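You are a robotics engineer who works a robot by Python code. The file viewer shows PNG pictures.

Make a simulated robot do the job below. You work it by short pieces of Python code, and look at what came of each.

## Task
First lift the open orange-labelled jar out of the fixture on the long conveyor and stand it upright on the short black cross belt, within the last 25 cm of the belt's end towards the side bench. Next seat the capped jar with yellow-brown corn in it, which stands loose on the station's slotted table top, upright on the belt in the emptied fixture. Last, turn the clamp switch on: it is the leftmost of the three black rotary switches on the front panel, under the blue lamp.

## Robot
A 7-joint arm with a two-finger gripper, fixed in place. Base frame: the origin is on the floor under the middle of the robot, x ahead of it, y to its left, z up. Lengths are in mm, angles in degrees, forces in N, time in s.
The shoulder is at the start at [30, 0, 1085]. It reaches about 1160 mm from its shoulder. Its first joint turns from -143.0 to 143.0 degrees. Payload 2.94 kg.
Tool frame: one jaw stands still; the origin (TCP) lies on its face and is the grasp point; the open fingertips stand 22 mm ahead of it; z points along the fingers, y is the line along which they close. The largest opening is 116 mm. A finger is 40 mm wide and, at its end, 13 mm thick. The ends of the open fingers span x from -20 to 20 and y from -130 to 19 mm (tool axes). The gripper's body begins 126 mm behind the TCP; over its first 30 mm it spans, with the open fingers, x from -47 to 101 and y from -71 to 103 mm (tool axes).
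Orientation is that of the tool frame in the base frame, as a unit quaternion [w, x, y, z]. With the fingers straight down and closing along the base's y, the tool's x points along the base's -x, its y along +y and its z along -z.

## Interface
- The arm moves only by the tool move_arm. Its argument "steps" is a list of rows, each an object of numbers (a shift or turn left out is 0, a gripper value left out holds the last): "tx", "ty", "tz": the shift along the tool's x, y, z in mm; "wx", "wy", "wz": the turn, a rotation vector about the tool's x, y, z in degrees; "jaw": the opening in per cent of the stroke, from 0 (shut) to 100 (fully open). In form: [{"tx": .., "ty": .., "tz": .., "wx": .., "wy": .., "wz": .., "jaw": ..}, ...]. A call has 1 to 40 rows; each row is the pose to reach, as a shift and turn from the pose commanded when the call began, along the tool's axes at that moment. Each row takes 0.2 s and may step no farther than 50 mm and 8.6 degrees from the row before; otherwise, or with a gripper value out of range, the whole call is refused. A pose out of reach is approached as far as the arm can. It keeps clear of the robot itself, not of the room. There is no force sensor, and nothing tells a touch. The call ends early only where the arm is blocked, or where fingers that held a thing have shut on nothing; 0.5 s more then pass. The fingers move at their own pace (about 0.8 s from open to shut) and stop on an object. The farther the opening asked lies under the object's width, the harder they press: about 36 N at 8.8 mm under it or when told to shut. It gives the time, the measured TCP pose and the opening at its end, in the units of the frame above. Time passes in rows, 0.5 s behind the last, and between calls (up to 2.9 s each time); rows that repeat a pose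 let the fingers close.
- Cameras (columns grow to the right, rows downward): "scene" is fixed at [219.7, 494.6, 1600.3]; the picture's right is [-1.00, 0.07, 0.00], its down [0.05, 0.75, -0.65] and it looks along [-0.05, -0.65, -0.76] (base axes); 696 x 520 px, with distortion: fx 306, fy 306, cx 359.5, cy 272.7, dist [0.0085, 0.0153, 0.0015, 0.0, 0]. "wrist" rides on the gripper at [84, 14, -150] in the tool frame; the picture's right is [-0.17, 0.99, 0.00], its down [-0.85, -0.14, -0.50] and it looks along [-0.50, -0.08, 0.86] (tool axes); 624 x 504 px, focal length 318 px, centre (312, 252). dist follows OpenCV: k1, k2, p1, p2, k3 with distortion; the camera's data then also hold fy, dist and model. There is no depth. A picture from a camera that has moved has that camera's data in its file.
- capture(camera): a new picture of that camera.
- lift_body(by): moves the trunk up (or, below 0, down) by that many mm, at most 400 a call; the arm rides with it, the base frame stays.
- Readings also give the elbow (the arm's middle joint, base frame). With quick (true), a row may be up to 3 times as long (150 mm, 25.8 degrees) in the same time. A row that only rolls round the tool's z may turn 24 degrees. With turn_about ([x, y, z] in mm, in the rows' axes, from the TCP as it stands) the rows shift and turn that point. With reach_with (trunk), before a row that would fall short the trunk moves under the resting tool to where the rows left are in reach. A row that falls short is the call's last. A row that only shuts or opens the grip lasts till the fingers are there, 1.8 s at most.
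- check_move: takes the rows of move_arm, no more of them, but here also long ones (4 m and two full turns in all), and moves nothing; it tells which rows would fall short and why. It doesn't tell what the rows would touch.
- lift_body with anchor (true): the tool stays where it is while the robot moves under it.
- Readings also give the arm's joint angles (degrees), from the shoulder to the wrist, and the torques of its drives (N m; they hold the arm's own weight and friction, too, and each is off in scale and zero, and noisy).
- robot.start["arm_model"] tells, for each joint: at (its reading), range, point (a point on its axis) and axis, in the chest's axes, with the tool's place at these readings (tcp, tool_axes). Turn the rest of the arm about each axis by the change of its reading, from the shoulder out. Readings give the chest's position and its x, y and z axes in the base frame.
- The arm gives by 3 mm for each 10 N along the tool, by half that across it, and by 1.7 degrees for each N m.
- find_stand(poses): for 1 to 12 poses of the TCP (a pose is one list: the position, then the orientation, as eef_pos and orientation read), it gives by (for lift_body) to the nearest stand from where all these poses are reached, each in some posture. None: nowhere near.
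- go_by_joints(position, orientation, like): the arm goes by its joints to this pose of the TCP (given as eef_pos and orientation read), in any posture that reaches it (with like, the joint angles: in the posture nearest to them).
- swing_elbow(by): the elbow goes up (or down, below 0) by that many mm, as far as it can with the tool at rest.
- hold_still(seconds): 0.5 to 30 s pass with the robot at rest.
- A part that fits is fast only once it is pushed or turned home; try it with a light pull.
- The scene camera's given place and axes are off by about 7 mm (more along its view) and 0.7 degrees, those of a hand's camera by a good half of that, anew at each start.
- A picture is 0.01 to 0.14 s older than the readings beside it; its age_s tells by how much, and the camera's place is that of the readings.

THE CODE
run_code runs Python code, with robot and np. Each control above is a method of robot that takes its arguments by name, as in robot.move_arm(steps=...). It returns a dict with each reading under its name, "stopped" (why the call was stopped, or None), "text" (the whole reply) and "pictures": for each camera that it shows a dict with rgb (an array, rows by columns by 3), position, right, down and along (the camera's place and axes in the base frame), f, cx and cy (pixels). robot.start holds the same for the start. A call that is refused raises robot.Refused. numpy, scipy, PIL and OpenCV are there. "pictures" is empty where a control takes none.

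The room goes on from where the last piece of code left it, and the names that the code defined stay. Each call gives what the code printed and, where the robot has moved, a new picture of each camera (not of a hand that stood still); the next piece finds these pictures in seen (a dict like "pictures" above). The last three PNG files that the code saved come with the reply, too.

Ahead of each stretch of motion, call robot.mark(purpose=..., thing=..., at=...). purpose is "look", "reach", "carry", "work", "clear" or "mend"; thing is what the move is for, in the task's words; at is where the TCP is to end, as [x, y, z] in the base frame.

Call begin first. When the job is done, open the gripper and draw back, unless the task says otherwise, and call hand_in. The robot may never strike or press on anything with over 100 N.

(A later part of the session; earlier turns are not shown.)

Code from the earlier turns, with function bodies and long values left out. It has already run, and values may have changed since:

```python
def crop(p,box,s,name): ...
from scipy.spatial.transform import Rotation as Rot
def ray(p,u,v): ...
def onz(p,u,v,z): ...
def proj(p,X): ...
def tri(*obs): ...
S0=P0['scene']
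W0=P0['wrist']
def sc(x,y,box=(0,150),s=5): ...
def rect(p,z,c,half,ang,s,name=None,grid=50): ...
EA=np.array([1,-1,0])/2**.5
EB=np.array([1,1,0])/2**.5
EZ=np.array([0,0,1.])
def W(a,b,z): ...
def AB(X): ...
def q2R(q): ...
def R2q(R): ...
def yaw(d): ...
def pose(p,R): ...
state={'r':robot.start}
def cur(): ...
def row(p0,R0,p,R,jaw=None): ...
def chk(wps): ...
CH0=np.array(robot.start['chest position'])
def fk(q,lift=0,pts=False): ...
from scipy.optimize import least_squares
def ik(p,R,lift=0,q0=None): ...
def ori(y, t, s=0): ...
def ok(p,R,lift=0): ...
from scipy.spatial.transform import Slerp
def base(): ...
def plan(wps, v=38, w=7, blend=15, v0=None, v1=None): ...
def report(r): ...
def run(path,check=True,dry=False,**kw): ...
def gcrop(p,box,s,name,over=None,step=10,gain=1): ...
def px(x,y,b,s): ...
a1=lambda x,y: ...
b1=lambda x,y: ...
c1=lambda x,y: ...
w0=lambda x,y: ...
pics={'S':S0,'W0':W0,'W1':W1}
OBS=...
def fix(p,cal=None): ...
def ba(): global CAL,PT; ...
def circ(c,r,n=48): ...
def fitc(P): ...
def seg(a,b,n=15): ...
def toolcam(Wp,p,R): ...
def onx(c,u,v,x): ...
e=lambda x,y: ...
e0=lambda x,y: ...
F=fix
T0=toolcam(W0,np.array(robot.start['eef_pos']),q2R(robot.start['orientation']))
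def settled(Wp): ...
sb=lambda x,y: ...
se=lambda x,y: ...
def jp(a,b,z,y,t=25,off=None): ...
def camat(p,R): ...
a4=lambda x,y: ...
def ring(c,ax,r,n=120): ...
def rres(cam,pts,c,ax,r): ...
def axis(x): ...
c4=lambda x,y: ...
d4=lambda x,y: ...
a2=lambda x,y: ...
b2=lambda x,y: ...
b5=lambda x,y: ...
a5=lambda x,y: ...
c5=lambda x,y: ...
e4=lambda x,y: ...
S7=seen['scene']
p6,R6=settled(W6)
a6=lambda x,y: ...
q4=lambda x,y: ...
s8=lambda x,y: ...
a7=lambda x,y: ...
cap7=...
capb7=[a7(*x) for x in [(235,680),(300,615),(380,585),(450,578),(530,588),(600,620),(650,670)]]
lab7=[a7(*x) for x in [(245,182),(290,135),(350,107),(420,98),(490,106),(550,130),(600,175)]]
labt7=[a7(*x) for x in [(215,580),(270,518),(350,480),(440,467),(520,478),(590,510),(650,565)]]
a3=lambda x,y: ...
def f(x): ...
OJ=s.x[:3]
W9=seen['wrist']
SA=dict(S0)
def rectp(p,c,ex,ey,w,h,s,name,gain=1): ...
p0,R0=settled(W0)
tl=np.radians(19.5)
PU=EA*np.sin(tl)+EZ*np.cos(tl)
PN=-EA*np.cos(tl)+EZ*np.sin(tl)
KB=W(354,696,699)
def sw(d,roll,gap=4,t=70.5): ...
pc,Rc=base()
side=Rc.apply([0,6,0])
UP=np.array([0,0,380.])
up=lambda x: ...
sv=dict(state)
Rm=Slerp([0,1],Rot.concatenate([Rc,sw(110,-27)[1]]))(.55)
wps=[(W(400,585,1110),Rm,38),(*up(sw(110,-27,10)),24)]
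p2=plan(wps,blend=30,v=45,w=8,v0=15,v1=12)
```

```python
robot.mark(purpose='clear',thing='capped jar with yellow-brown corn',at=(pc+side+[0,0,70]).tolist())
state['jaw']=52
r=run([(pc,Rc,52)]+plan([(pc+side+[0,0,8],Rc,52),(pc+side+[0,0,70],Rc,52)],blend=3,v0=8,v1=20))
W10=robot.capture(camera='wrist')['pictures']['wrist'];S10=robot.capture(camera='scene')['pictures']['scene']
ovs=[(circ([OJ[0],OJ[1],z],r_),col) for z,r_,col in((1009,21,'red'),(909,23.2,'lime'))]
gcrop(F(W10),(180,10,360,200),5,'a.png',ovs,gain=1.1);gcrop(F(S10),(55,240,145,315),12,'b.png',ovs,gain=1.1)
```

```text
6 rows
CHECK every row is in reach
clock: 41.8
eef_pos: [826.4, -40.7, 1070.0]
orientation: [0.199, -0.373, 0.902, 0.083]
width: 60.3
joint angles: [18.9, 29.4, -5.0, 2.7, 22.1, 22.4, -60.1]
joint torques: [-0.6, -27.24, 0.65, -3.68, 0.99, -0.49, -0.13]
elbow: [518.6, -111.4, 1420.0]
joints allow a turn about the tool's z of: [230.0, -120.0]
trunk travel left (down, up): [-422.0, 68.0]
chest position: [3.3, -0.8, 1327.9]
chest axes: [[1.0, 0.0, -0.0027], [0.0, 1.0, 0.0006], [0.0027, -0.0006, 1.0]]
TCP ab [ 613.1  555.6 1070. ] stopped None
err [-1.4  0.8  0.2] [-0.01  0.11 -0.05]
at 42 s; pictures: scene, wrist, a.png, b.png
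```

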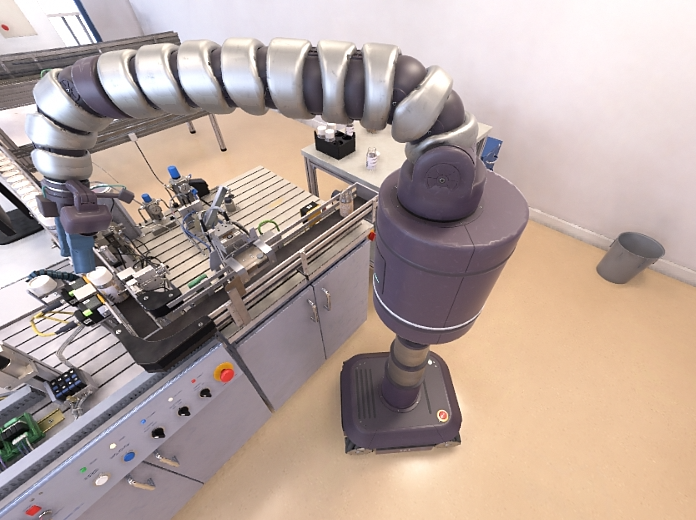

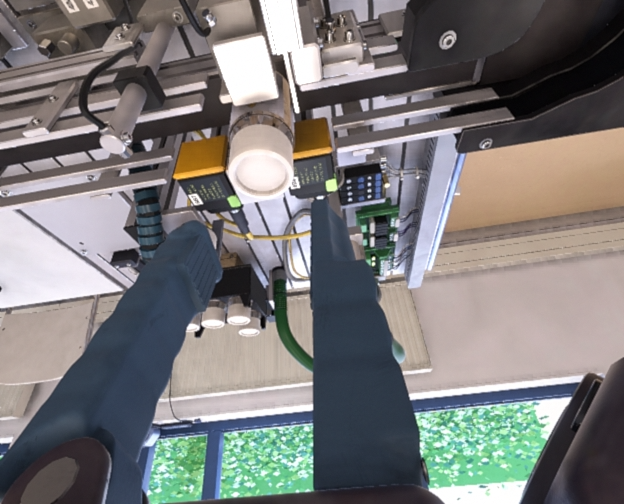

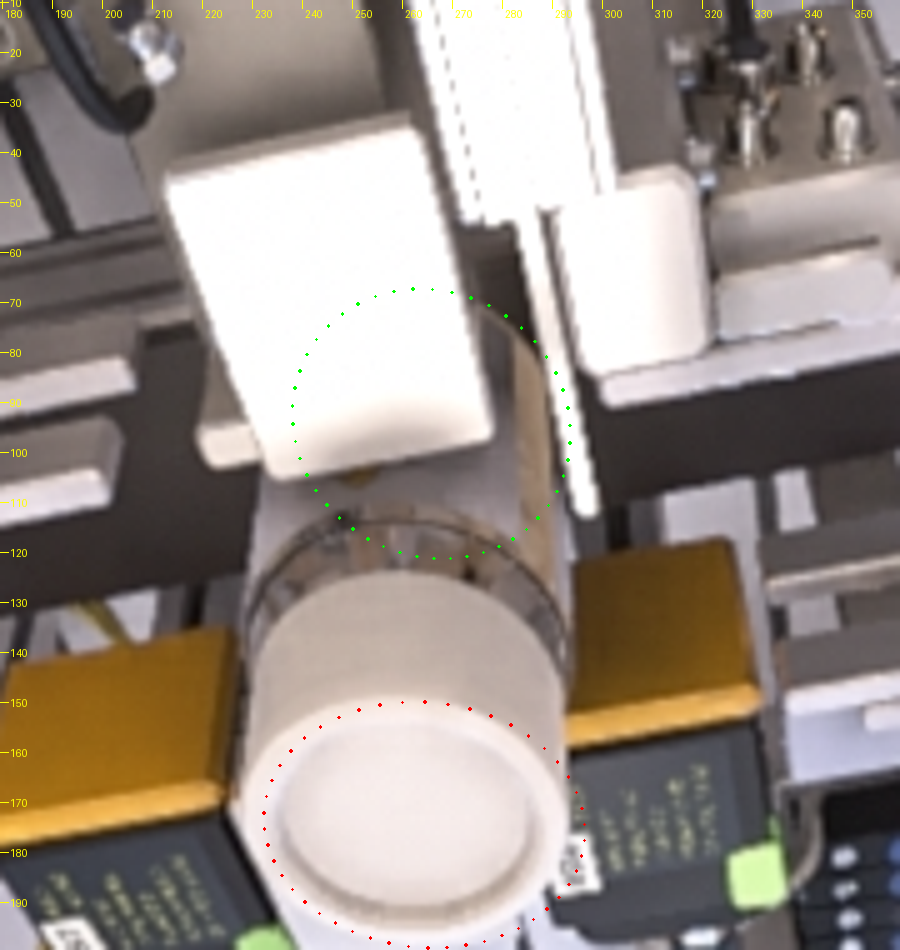

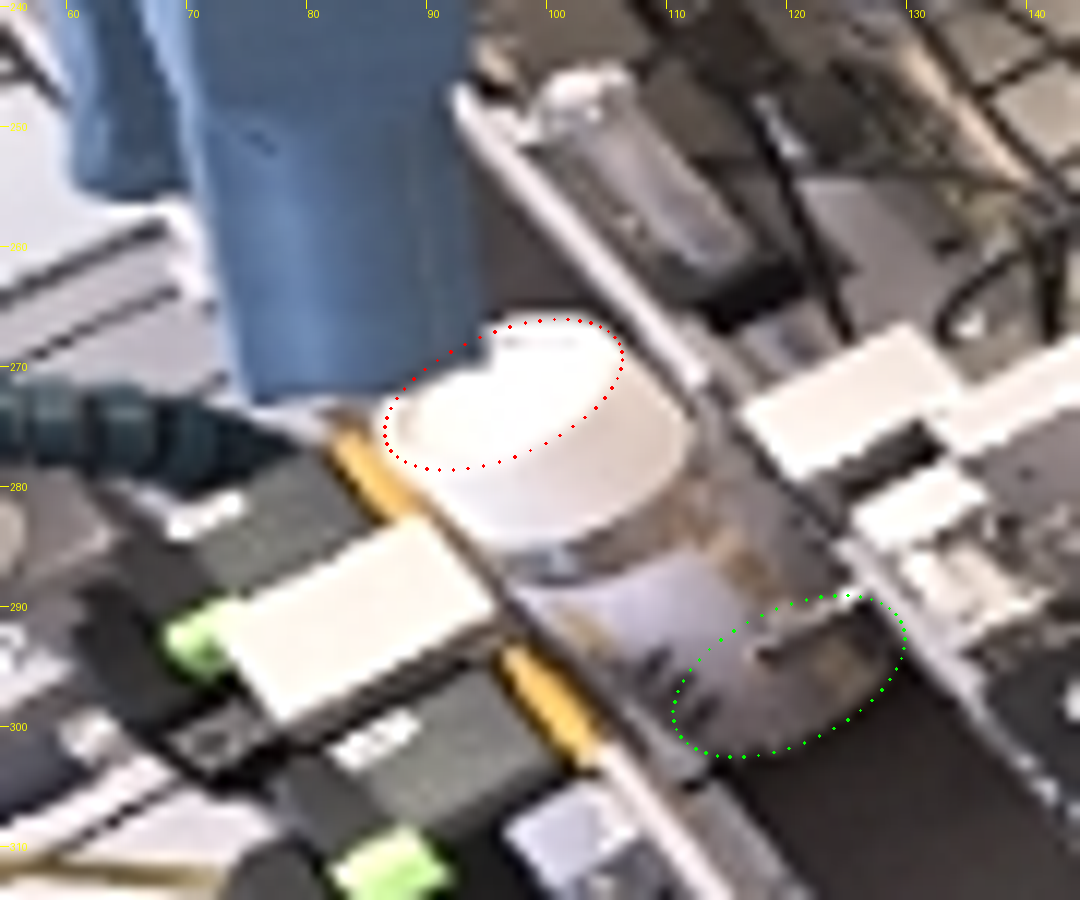

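```python
robot.mark(purpose='reach',thing='clamp switch',at=sw(36,-27)[0].tolist())
r=run(plan(wps,blend=30,v=45,w=8,v0=15,v1=12))
if r:
    P,_=fk(r['joint angles'],r['chest position'][2]-CH0[2],pts=True);print(AB(P),AB(r['elbow']))
```

```text
14 rows
CHECK every row is in reach
clock: 45.3
eef_pos: [674.0, 323.9, 1112.4]
orientation: [0.465, 0.127, 0.806, -0.342]
width: 28.1
joint angles: [-33.3, 33.4, -14.2, 3.5, 110.1, -32.9, -89.1]
joint torques: [1.51, -28.46, -5.54, -5.63, -2.87, -1.66, -0.24]
elbow: [336.9, 374.7, 1326.1]
joints allow a turn about the tool's z of: [270.0, -80.0]
trunk travel left (down, up): [-422.0, 68.0]
chest position: [3.1, 3.0, 1331.1]
chest axes: [[1.0, -0.0001, -0.0021], [0.0001, 1.0, -0.002], [0.0021, 0.002, 1.0]]
TCP ab [ 247.6  705.6 1112.4] stopped None
err [-1.2  0.7  1. ] [-0.29  0.22 -0.16]
[[  20.4   21.1 1247. ]
 [  30.6   70.4 1457.6]
 [  59.6  201.4 1433.5]
 [ -18.1  434.8 1327.3]
 [ -38.   494.4 1300.7]
 [-170.4  610.5 1282.3]
 [-113.8  610.  1262.3]
 [  77.8  608.6 1195.1]] [ -26.7  503.2 1326.1]
at 45 s; pictures: scene, wrist
```

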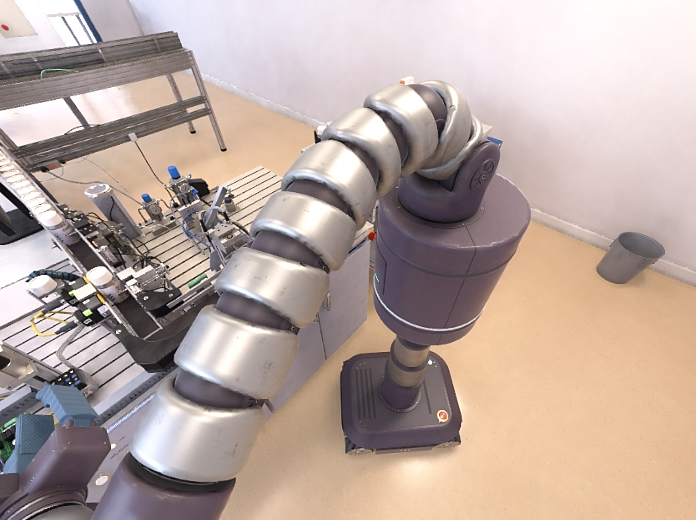

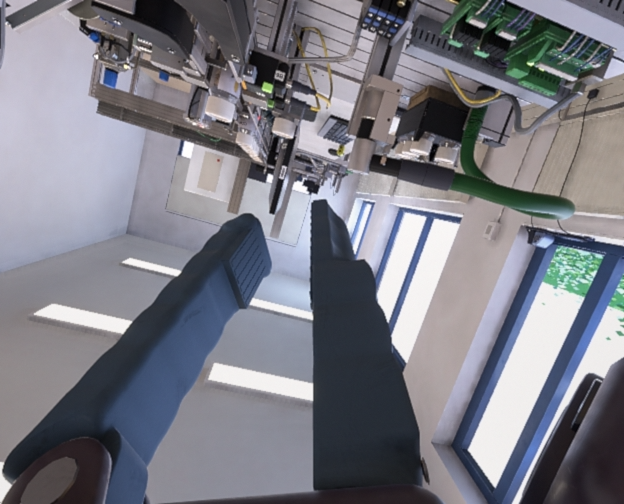

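```python
r=robot.lift_body(by=-380);report(r);state['cmd']=None
W11=robot.capture(camera='wrist')['pictures']['wrist'];S11=robot.capture(camera='scene')['pictures']['scene'];p11,R11=settled(W11);print(AB(p11))
gcrop(F(W11),(220,70,380,230),7,'a.png',[(KB,'red'),(KB+28*PN,'lime')],gain=1.5)
```

```text
clock: 50.3
eef_pos: [674.6, 326.1, 732.1]
orientation: [0.467, 0.126, 0.806, -0.341]
width: 28.1
joint angles: [-33.1, 33.4, -14.4, 3.5, 109.9, -32.8, -89.0]
joint torques: [-0.33, -24.18, -0.88, -2.57, -2.81, -0.69, -0.19]
elbow: [335.1, 375.3, 943.6]
trunk travel left (down, up): [-46.0, 444.0]
chest position: [1.6, 2.4, 951.3]
chest axes: [[1.0, 0.0, -0.0019], [0.0, 1.0, -0.002], [0.0019, 0.002, 1.0]]
TCP ab [246.4 707.6 732.1] stopped None
[246.9 704.8 734. ]
at 50 s; pictures: scene, wrist, a.png
```

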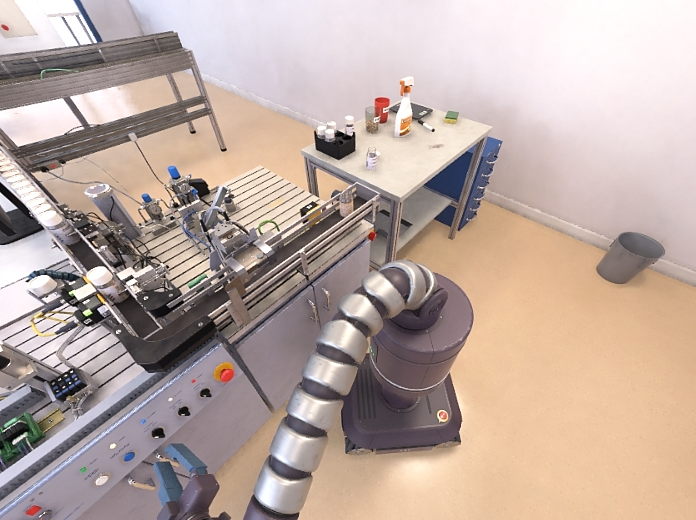

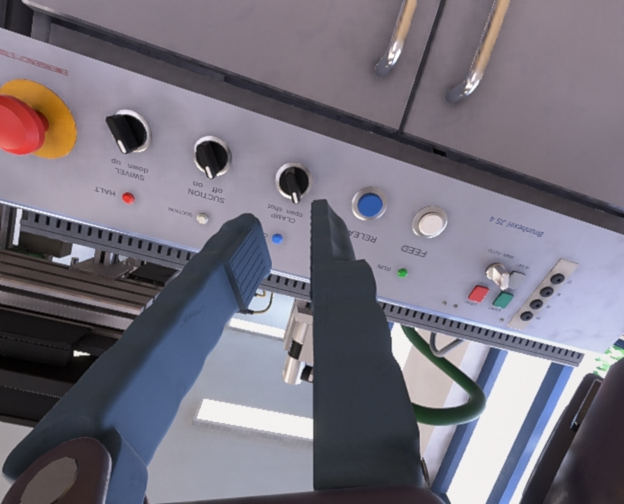

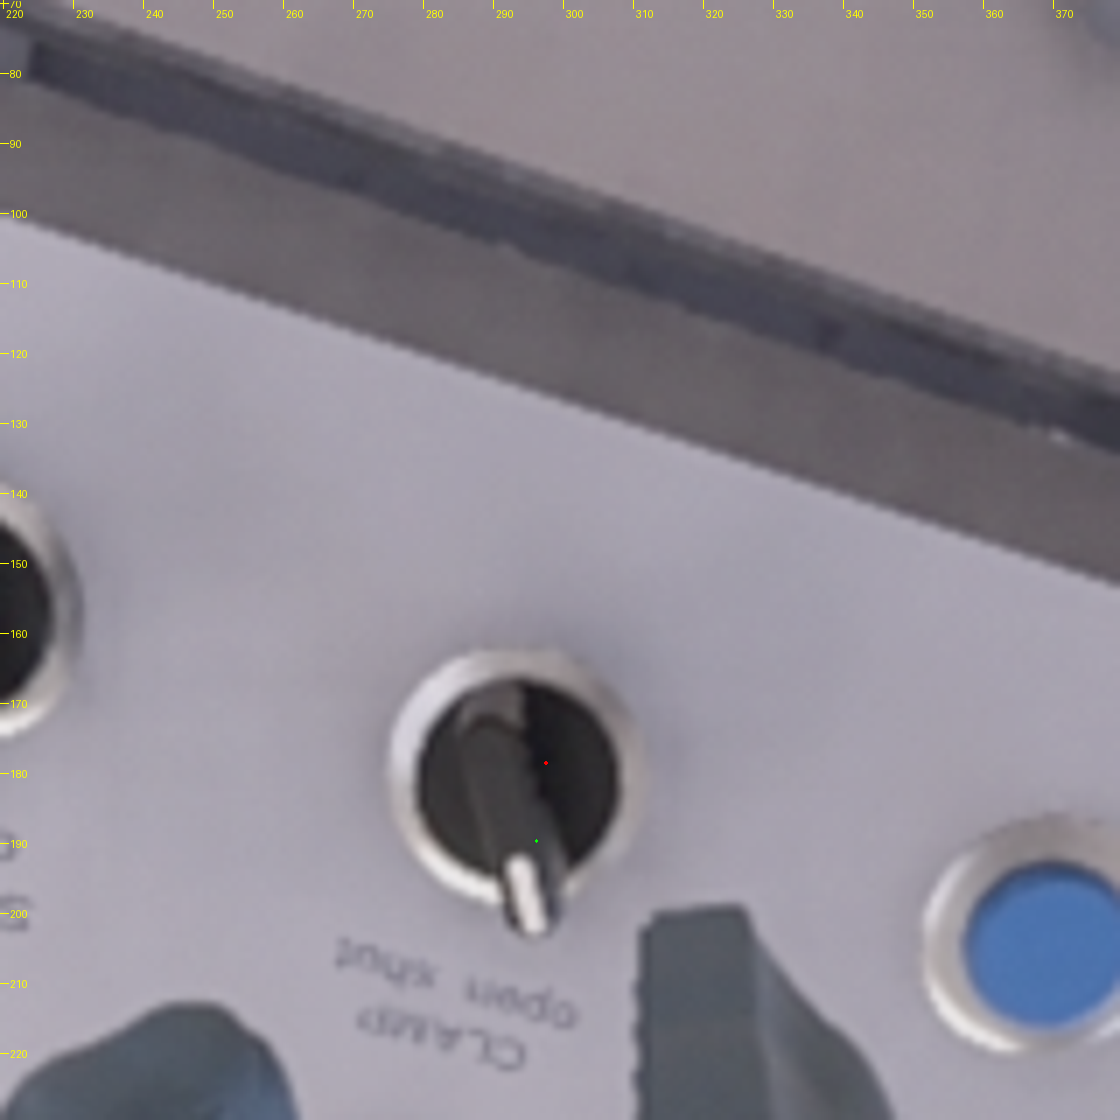

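```python
def blob(p,uv,rad,fn):
    u,v=[int(round(x)) for x in uv];im=p['rgb'][v-rad:v+rad+1,u-rad:u+rad+1].astype(float);s=fn(im);s=s-np.median(np.r_[s[0],s[-1]]);s=np.clip(s-.4*s.max(),0,.3*s.max())
    yy,xx=np.mgrid[v-rad:v+rad+1,u-rad:u+rad+1];return (float((s*xx).sum()/s.sum()),float((s*yy).sum()/s.sum()))
bl=lambda im:im[...,2]-im[...,0];rd=lambda im:im[...,0]-im[...,2];gr=lambda im:2*im[...,1]-im[...,0]-im[...,2]
s12=lambda x,y:px(x,y,(115,385),12);a11=lambda x,y:px(x,y,(220,70),7)
pics['W11']=W11
OBS['bluelamp']={'S':blob(SA,s12(340,438),6,bl),'W11':blob(W11,(277,238),7,bl)}
OBS['redlamp']={'S':blob(SA,(193,381),6,rd),'W11':blob(W11,(128,198),10,rd)}
OBS['green']['S']=blob(SA,(83,470),6,gr);OBS['green']['W11']=blob(W11,(403,272),8,gr)
OBS['whitelamp']={'S':s12(665,175),'W11':(202,218.5)}
OBS['bluebtn']={'S':s12(173,860),'W11':a11(1048,945),'W4':d4(843,380)}
OBS['whitebtn']['W11']=(431,224);OBS['red']['W11']=blob(W11,(478,294),14,rd)
ba()
for k in ['bluelamp','redlamp','green','whitelamp','bluebtn','whitebtn','red','lamp']:print(k,AB(PT[k]),[float(np.linalg.norm(proj(F(pics[c_]),PT[k])-uv).round(1)) for c_,uv in OBS[k].items()])
def PC_(X): X=np.array(X)-KB;return np.array([X@-EB,X@PU,X@PN]).round(1)
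for k in ['bluelamp','redlamp','green','whitelamp','bluebtn','whitebtn']:print(k,PC_(PT[k]))
for n,s_,w_ in [('mark',(497,627),(526,895)),('disc',(515,572),(518,780)),('wing low end',(600,622),(492,718)),('ring',(519,568),(518,777))]:
    X,er=tri((F(SA),*s12(*s_)),(F(W11),*a11(*w_)));print(n,AB(X),er,PC_(X))
# panel lower and upper edge: intersect planes
def edge(pa,a1_,a2_,pb,b1_):
    o,d1=ray(pa,*a1_);_,d2=ray(pa,*a2_);n=np.cross(d1,d2);o2,d=ray(pb,*b1_);return o2+d*((o-o2)@n)/(d@n)
for u in [(0,213),(1120,587)]:print('low edge',PC_(edge(F(SA),s12(215,1015),s12(1310,55),F(W11),a11(*u))))
rectp(F(W11),KB+PU*25,-EB,PU,280,180,4.5,'a.png',1.4);rectp(F(SA),KB+PU*25,-EB,PU,280,180,4.5,'b.png',1.4)
gcrop(W11,(90,95,240,190),9,'c.png',gain=2.2)
```

```text
cal [-0.56  2.19 -0.39  0.03 -0.09  0.05  0.62  4.   -2.84 -0.09  0.05  0.29] rms 0.6007390234023122
bluelamp [372.9 692.8 758.4] [0.1, 0.1]
redlamp [372.9 557.9 758.2] [0.1, 0.1]
green [372.3 822.3 758.3] [0.1, 0.8, 1.3, 0.3]
whitelamp [373.1 623.  758.4] [0.2, 0.2]
bluebtn [353.6 762.5 703.5] [0.1, 0.2, 0.8]
whitebtn [352.6 823.5 704.2] [0.1, 0.8, 0.5, 0.2]
red [371.3 908.8 758.4] [0.1, 0.5, 0.4]
lamp [372.6 762.8 758.5] [0.2, 1.1, 1.1]
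bluelamp [ 3.2 62.3  2. ]
redlamp [138.1  62.1   1.9]
green [-126.3   62.     2.6]
whitelamp [73.  62.4  1.9]
bluebtn [-66.5   4.2   1.9]
whitebtn [-127.5    4.5    3. ]
mark [338.  696.9 716. ] [0.5, 0.5] [-0.9 10.7 20.8]
disc [353.4 692.7 703.2] [0.0, 0.0] [3.3 3.8 2. ]
wing low end [332.7 686.8 698. ] [0.3, 0.3] [ 9.2 -8.1 19.8]
ring [353.9 692.2 702.8] [0.3, 0.3] [3.8 3.6 1.4]
low edge [ 74.5 -39.   -2.6]
low edge [-58.4 -38.9  -1.7]
at 50 s; pictures: a.png, b.png, c.png
```

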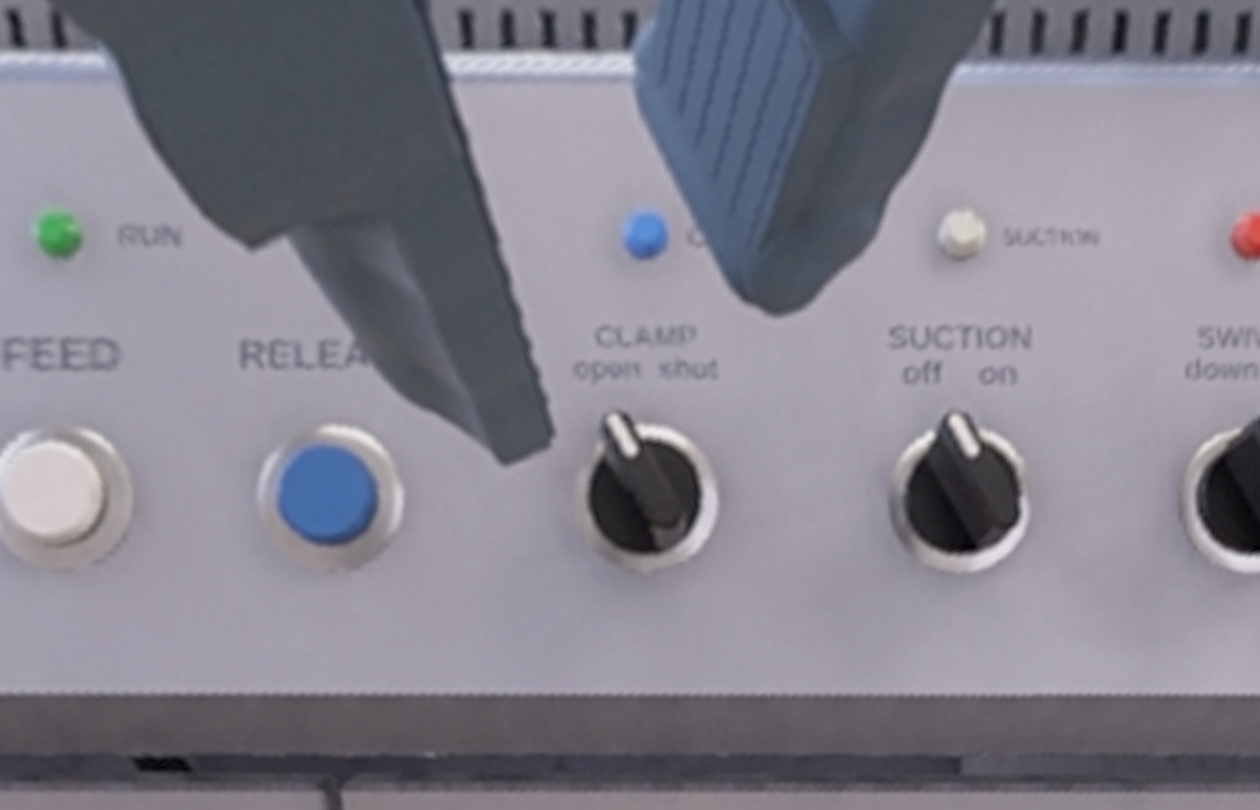

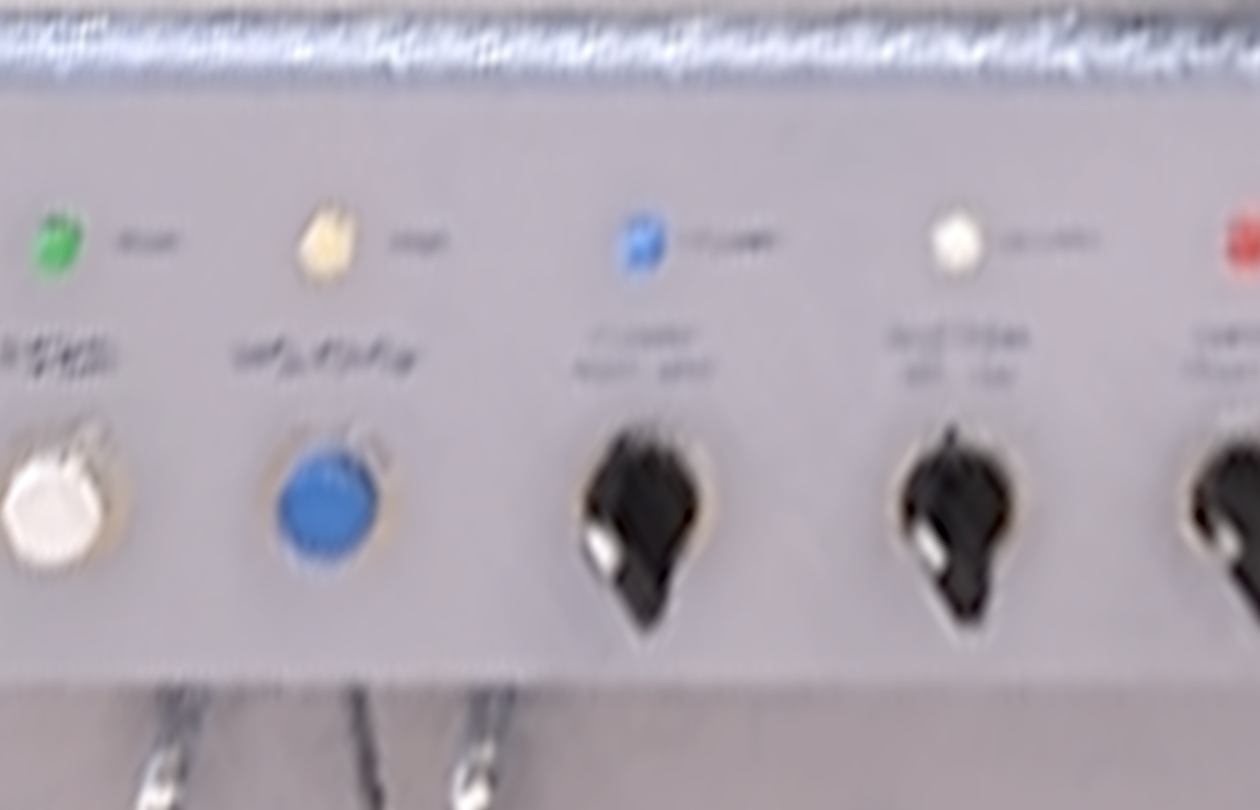

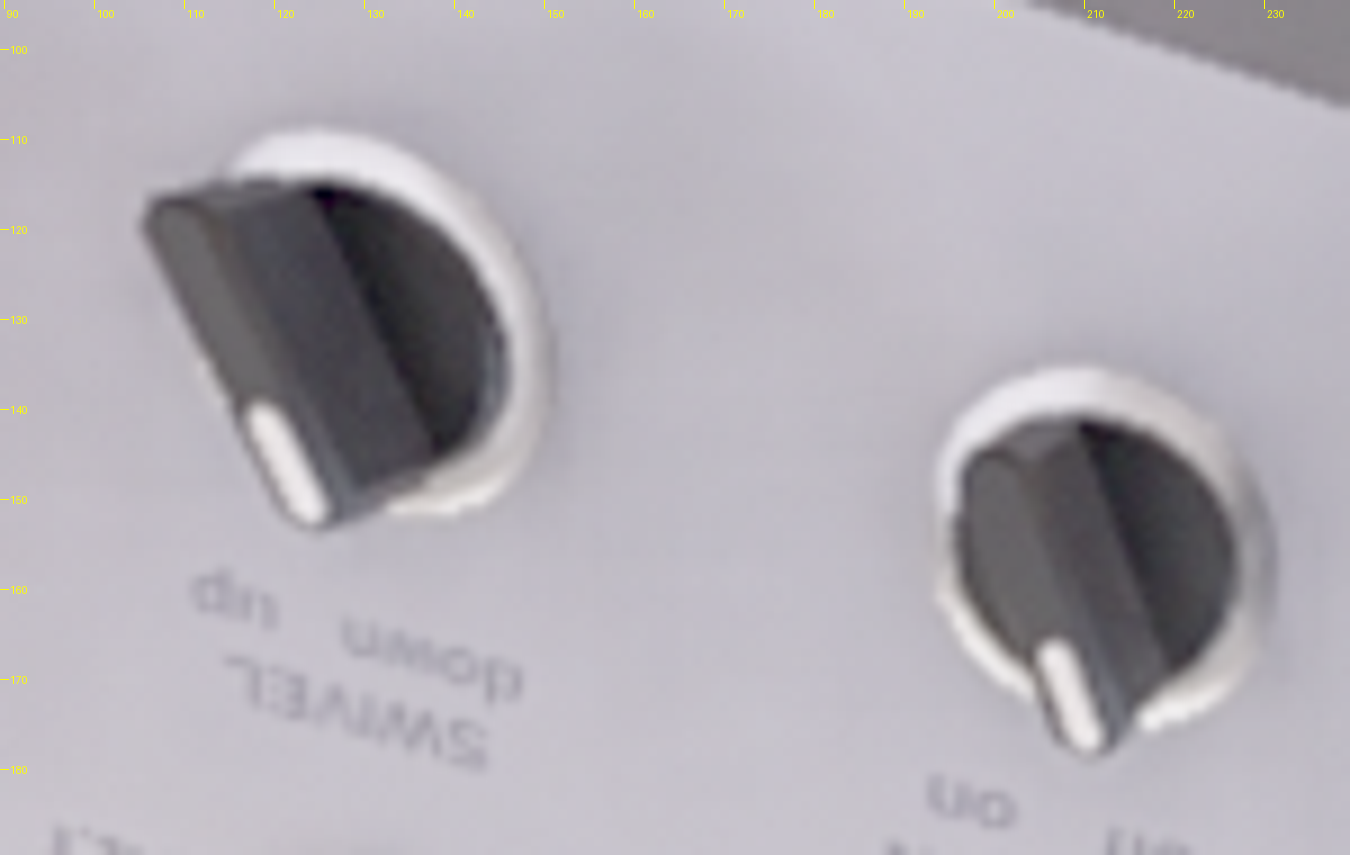

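```python
TCF=F(T0)
def f(x):
    c=x[:3];ax=axis(x)
    return np.r_[rres(TCF,cap7,c,ax,21),rres(TCF,capb7,c+ax*x[5],ax,21.5),rres(TCF,labt7,c+ax*x[6],ax,23.2),rres(TCF,lab7,c+ax*x[7],ax,23.2),(x[3]+25)*1]
s=least_squares(f,[0,-18,-7,-25,0,24,38,93]);YF=s.x[1]+21;print('YF',YF)
m1=PC_((lambda o,d:o+d*((KB+20.5*PN-o)@PN)/(d@PN))(*ray(F(W11),*a11(535,935))));m2=PC_((lambda o,d:o+d*((KB+20.5*PN-o)@PN)/(d@PN))(*ray(F(W11),*a11(484,718))));print(m1,m2,np.degrees(np.arctan2(*(m1-m2)[:2])))
KC=KB-3.5*EB+3.8*PU
def sk(d,roll,gap):
    R=ori(-45,71)*Rot.from_euler('z',roll,degrees=True);return KC+PN*d+R.apply([0,gap,0]),R
state['cmd']=(p11,R11)
r=run(plan([(*sk(60,-30,8),22),(*sk(36,-30,7),20)],v=25,v1=6,blend=6))
W12=robot.capture(camera='wrist')['pictures']['wrist'];S12=robot.capture(camera='scene')['pictures']['scene'];p12,R12=settled(W12);print(PC_(p12),R12.inv().apply(KC+20.5*PN-p12))
Rk=sk(0,-30,0)[1]
wing=np.array([KC+PN*20.5+Rk.apply([x,y,0]) for x in np.linspace(-12,12,7) for y in (-3.5,3.5)])
ovk=[(ring(KC+2*PN,PN,12.3,36),'red'),(wing,'lime')]
tipl=p12+R12.apply(np.r_[seg([-17,0,22],[17,0,22]),seg([-17,0,22],[-17,0,-20]),seg([-17,0,22],[-17,11,22],4)])
gcrop(F(W12),(220,160,380,320),7,'a.png',ovk,gain=1.8);gcrop(F(S12),(130,410,195,475),17,'b.png',ovk+[(tipl,'yellow')],gain=1.5)
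```

```text
YF 1.8937835566405994
[-2.8 15.2 20.5] [ 9.7 -7.9 20.5] -28.418952152260424
6 rows
CHECK every row is in reach
clock: 52.7
eef_pos: [721.3, 266.8, 710.2]
orientation: [0.46, 0.108, 0.808, -0.351]
width: 24.9
joint angles: [-33.3, 32.7, -9.9, 5.7, 108.0, -29.3, -87.7]
joint torques: [-0.31, -25.31, -0.55, -2.74, -2.69, -0.91, -0.14]
elbow: [371.3, 346.5, 945.8]
joints allow a turn about the tool's z of: [270.0, -80.0]
trunk travel left (down, up): [-46.0, 444.0]
chest position: [0.6, 1.8, 952.2]
chest axes: [[1.0, 0.0, -0.002], [0.0, 1.0, -0.0019], [0.002, 0.0019, 1.0]]
TCP ab [321.4 698.7 710.2] stopped None
err [ 1.2  0.1 -1.1] [ 0.37  0.01 -0.05]
[-3.4 -0.9 35.7] [-0.55296303 -8.33277411 15.18028778]
at 53 s; pictures: scene, wrist, a.png, b.png
```

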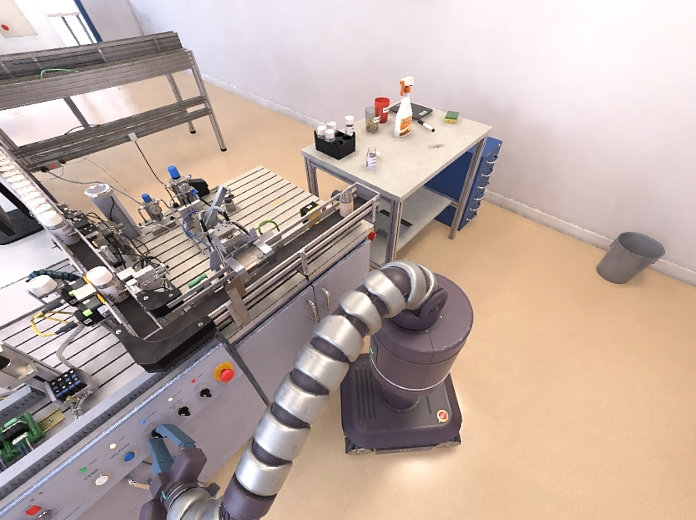

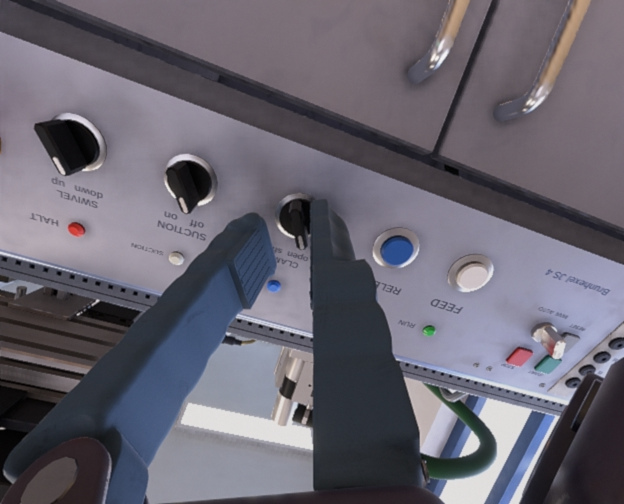

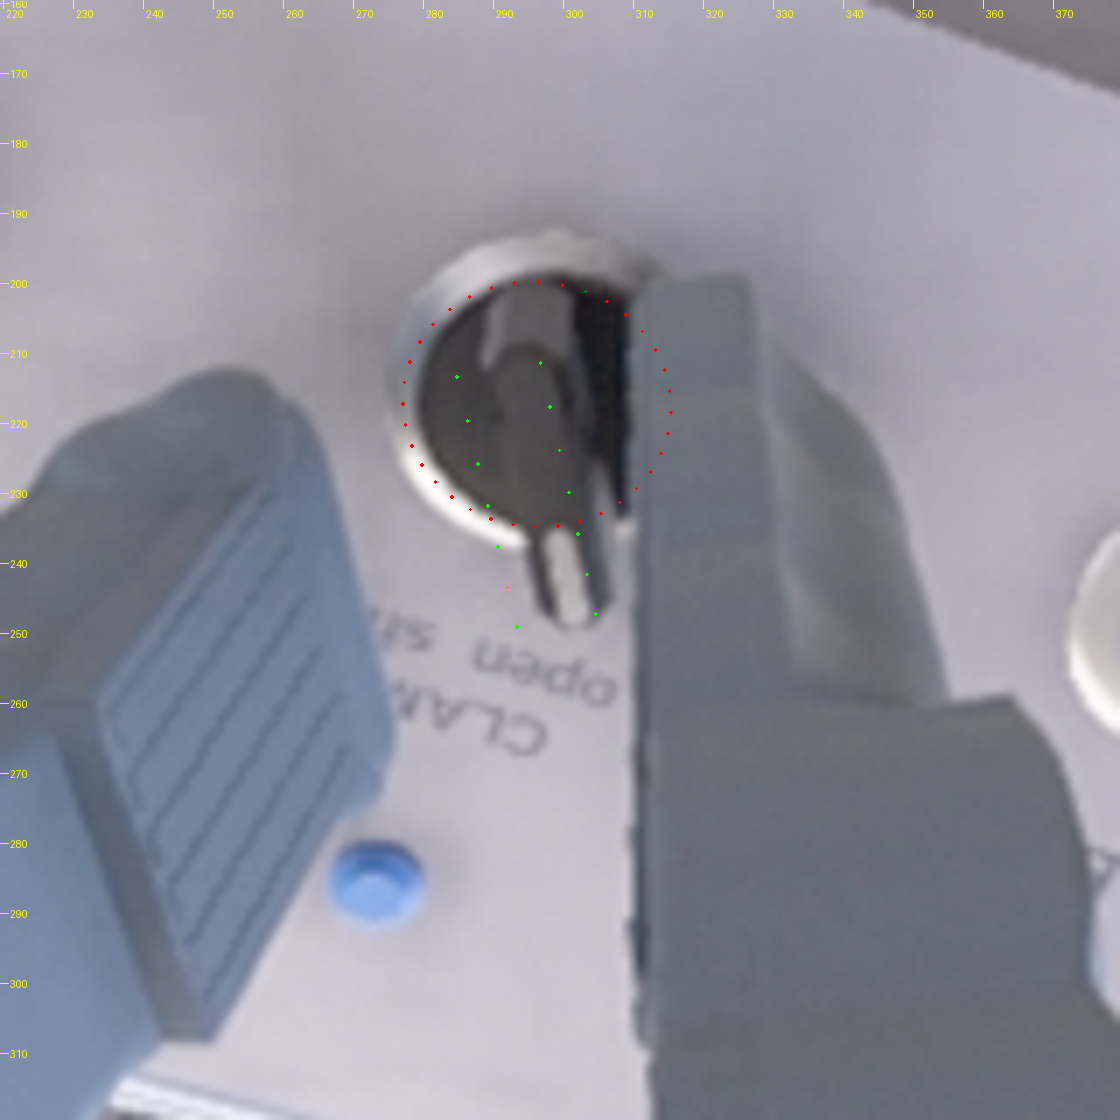

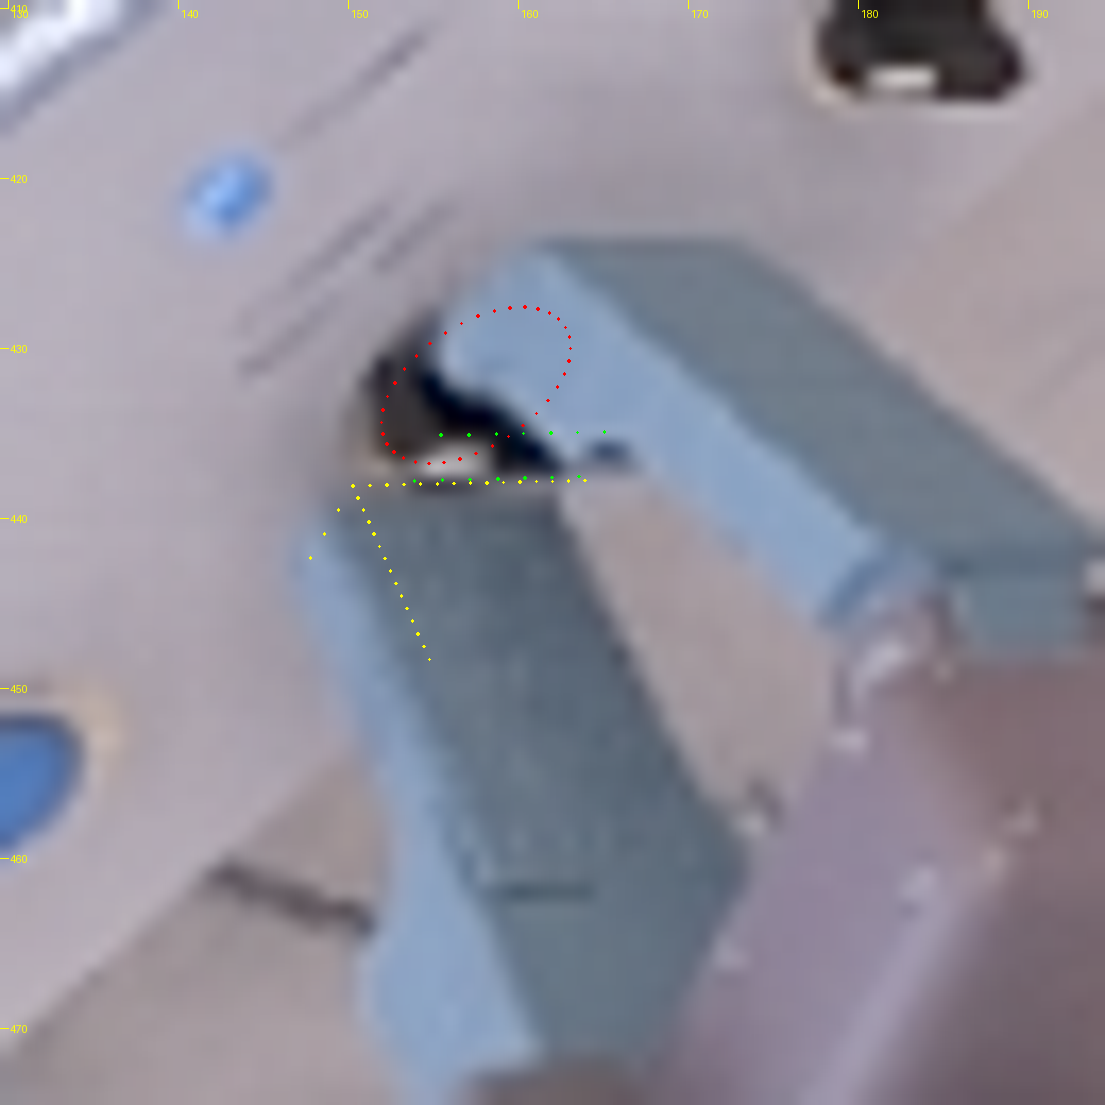

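```python
a12=lambda x,y:px(x,y,(220,160),7);b12=lambda x,y:px(x,y,(130,410),17)
pics['W12']=W12
OBS['bluelamp']['W12']=blob(W12,(274,286),10,bl);OBS['redlamp']['W12']=blob(W12,(76,229),14,rd);OBS['green']['W12']=blob(W12,(429,330),10,gr);OBS['bluebtn']['W12']=blob(W12,(397,250),20,bl);OBS['bluebtn']['W11']=blob(W11,(370,205),17,bl);OBS['red']['W12']=blob(W12,(519,357),18,rd)
OBS['mark']={'S':s12(497,627),'W11':a11(526,895),'W12':a12(567,577)}
OBS['wlow']={'S':s12(597,622),'W11':a11(492,718),'W12':a12(529,346)}
OBS['ring']={'S':s12(519,568),'W11':a11(518,777)}
ba()
for k in ['bluelamp','redlamp','green','bluebtn','mark','wlow','ring']:print(k,PC_(PT[k]),'tool',R12.inv().apply(PT[k]-p12).round(1),[float(np.linalg.norm(proj(F(pics[c_]),PT[k])-uv).round(1)) for c_,uv in OBS[k].items()])
for n,s_,w_ in [('fixed tip +x',(555,492),(640,285)),('moving tip -x',(437,345),(392,750)),('moving pad base -x',(572,462),(215,1040))]:
    X,er=tri((F(S12),*b12(*s_)),(F(W12),*a12(*w_)));print(n,R12.inv().apply(X-p12).round(1),er,PC_(X))
TCF=F(T0)
for hw in (13,15,17):print(hw,onx(TCF,*a12(305,420),hw),onx(TCF,*a12(394,745),-hw),onx(TCF,*a12(97,705),hw),onx(TCF,*a12(215,1040),-hw))
c11=lambda x,y:px(x,y,(90,95),9)
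gcrop(W12,(20,100,120,190),10,'a.png',gain=2.2)
```

```text
cal [-0.92  1.25 -0.43 -0.05 -0.07  0.03  0.21  4.09 -2.69 -0.03  0.12  0.39] rms 0.6592596495519047
bluelamp [ 2.6 61.7  1.6] tool [-51.2 -36.2  34.4] [0.1, 1.0, 0.7]
redlamp [137.8  61.4   0.9] tool [  16.1 -153.5   35. ] [0.2, 1.0, 0.6]
green [-126.8   61.7    2.7] tool [-115.3   76.3   33.5] [0.1, 1.0, 1.0, 1.0, 0.5]
bluebtn [-67.6   3.9   3.2] tool [-35.8  53.4  32.5] [0.4, 1.0, 0.8, 1.4]
mark [-1.5 10.  20.5] tool [-8.4 -7.  15.2] [0.3, 1.5, 0.7]
wlow [ 8.2 -8.6 19. ] tool [12.5 -6.3 16.6] [0.1, 1.1, 0.9]
ring [3.5 3.3 1.7] tool [ 0.  -8.  33.9] [0.1, 0.1]
fixed tip +x [14.1  3.4 22.8] [0.4, 0.4] [  0.6 -14.7  12.7]
moving tip -x [-21.7 -25.5  13.4] [0.5, 0.5] [ 8.  30.7 22.4]
moving pad base -x [-18.2 -33.6 -28.7] [0.2, 0.2] [16.8 31.4 64.5]
13 [ 13.  -23.5   7.9] [-13.  -21.5  -0.5] [ 13.  -31.8 -32.8] [-13.  -30.8 -35.4]
15 [ 15.  -22.3   3.1] [-15.  -22.3   2.8] [ 15.  -30.4 -36.4] [-15.  -31.8 -32.9]
17 [ 17.  -21.2  -1.7] [-17.  -23.1   6. ] [ 17.  -29.1 -40. ] [-17.  -32.7 -30.4]
at 53 s; pictures: a.png
```

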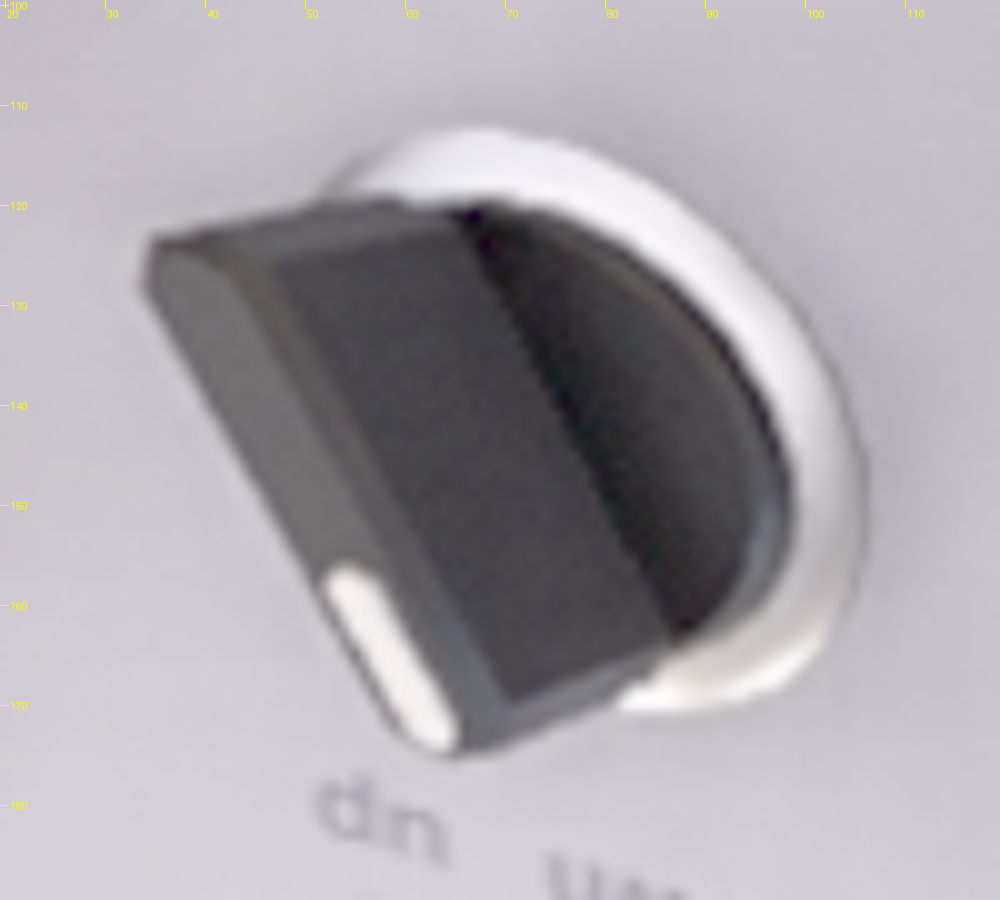

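```python
SC=toolcam(F(S12),p12,R12)
for hw in (16,19):
  print('moving',[onx(SC,*b12(*u),-hw)[1:].tolist() for u in [(530,245),(480,280),(442,320),(440,360),(470,385),(500,400),(572,462)]])
  print('fixed',[onx(SC,*b12(*u),-hw)[1:].tolist() for u in [(335,497),(292,555),(480,890)]])
k=lambda x,y:px(x,y,(20,100),10)
def ony(c,u,v,y): o,d=ray(c,u,v);return (o+d*(y-o[1])/d[1]).round(1)
mk=(lambda o,d:o+d*(15.7-o[2])/d[2])(*ray(TCF,*k(392,660)));print(mk)
for hw in (3.5,4.2):print([ony(TCF,*k(*u),mk[1]+hw).tolist() for u in [(280,262),(505,695),(450,222),(668,640)]])
rectp(F(S12),p12+R12.apply([-17,-10,0]),R12.apply([0,1,0]),R12.apply([0,0,1]),100,100,10,'a.png',1.4)
rectp(F(W12),p12+R12.apply([16,-10,0]),R12.apply([0,1,0]),R12.apply([0,0,1]),100,100,10,'b.png',2.0)
```

```text
moving [[-41.0, 14.2], [-31.3, 21.4], [-22.9, 25.0], [-19.9, 19.8], [-22.5, 9.0], [-25.8, -0.3], [-31.7, -25.4]]
fixed [[4.9, 25.9], [15.1, 28.1], [8.5, -59.4]]
moving [[-43.9, 9.1], [-34.3, 16.3], [-26.0, 19.9], [-22.9, 14.7], [-25.5, 4.0], [-28.8, -5.2], [-34.6, -30.2]]
fixed [[1.7, 20.8], [11.8, 23.0], [5.3, -64.0]]
[  59.07273846 -124.32277207   15.7       ]
[[78.2, -120.8, 18.5], [56.1, -120.8, 17.4], [78.3, -120.8, 31.6], [55.4, -120.8, 31.3]]
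[[78.2, -120.1, 17.6], [56.2, -120.1, 16.5], [78.3, -120.1, 30.6], [55.5, -120.1, 30.4]]
at 53 s; pictures: a.png, b.png
```

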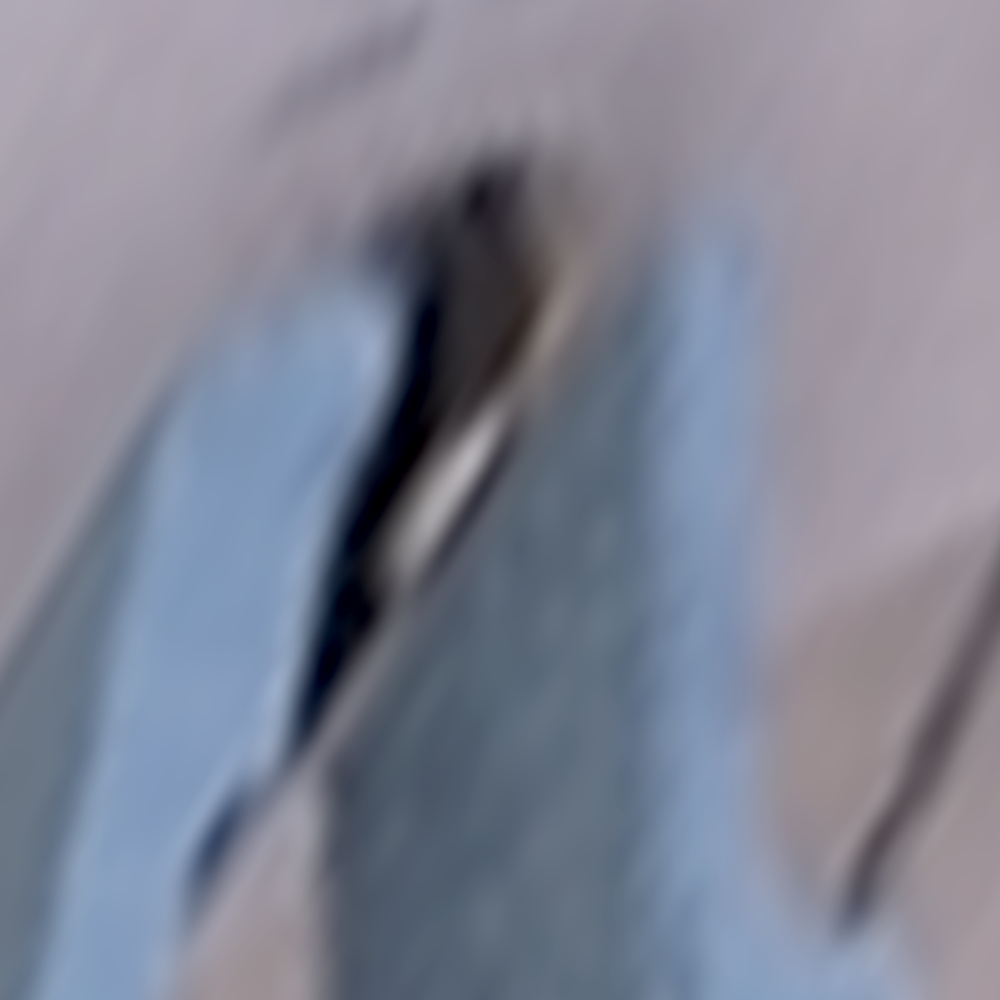

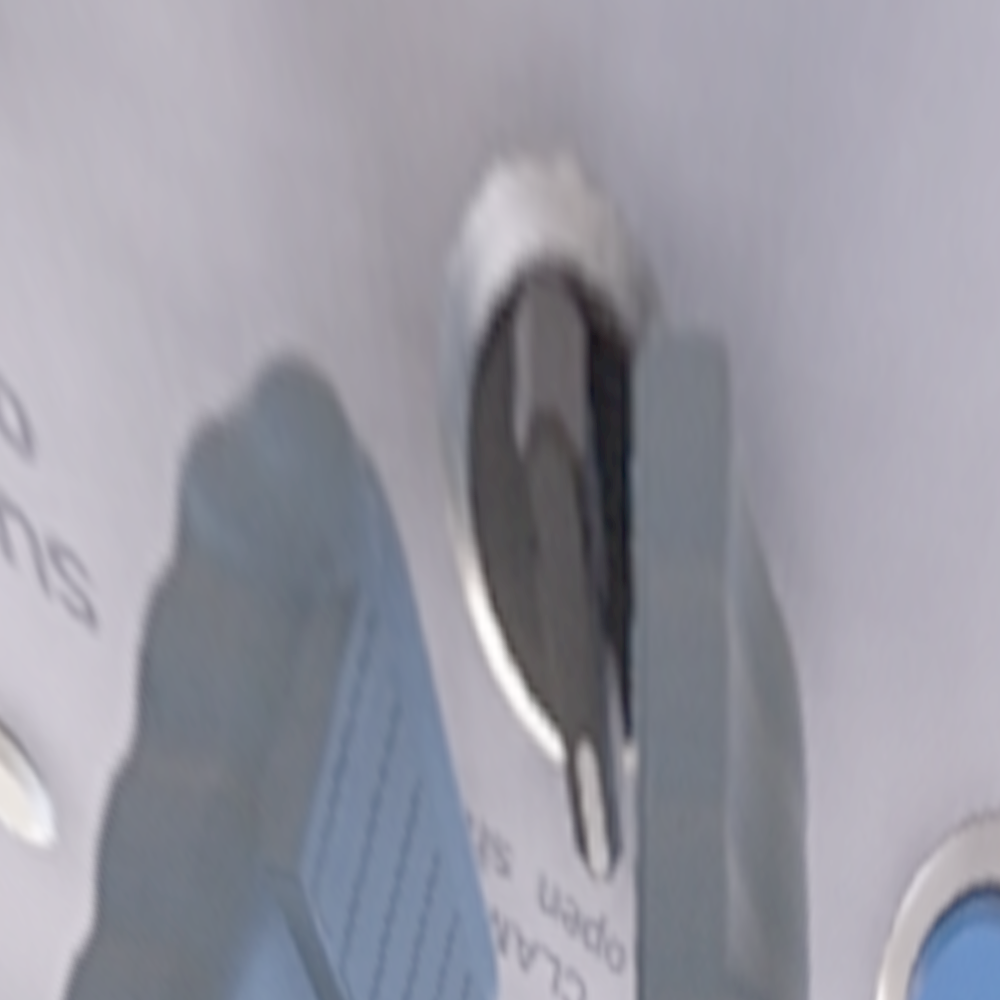

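```python
pc,Rc=base();GK=pc+Rc.apply([0,-4.3,8])
r=run(plan([(GK,Rc,17)],v=5,v1=4)+[(GK,Rc,0)])
W13=robot.capture(camera='wrist')['pictures']['wrist'];S13=robot.capture(camera='scene')['pictures']['scene'];p13,R13=settled(W13);print(PC_(p13),[R13.inv().apply(PT[k]-p13).round(1) for k in('mark','wlow','ring')])
gcrop(F(W13),(220,160,380,320),6,'a.png',gain=1.8);gcrop(F(S13),(130,410,195,475),14,'b.png',gain=1.5)
```

```text
3 rows
CHECK every row is in reach
clock: 54.1
eef_pos: [723.4, 257.8, 709.8]
orientation: [0.46, 0.106, 0.809, -0.351]
width: 6.1
joint angles: [-32.8, 32.4, -9.7, 6.4, 107.9, -28.9, -86.5]
joint torques: [-0.88, -24.3, -2.98, -4.77, -2.51, 2.65, -0.01]
elbow: [373.3, 340.8, 945.4]
joints allow a turn about the tool's z of: [270.0, -80.0]
trunk travel left (down, up): [-46.0, 444.0]
chest position: [0.4, 1.4, 952.2]
chest axes: [[1.0, -0.0002, -0.0018], [0.0002, 1.0, -0.0015], [0.0018, 0.0015, 1.0]]
TCP ab [329.2 693.8 709.8] stopped None
err [ 0.8 -1.  -0.9] [0.3  0.14 0.15]
[ 3.  1. 26.] [array([-10. ,  -0.5,   5.5]), array([10.9,  0.4,  7. ]), array([-1.6, -1.5, 24.3])]
at 54 s; pictures: scene, wrist, a.png, b.png
```

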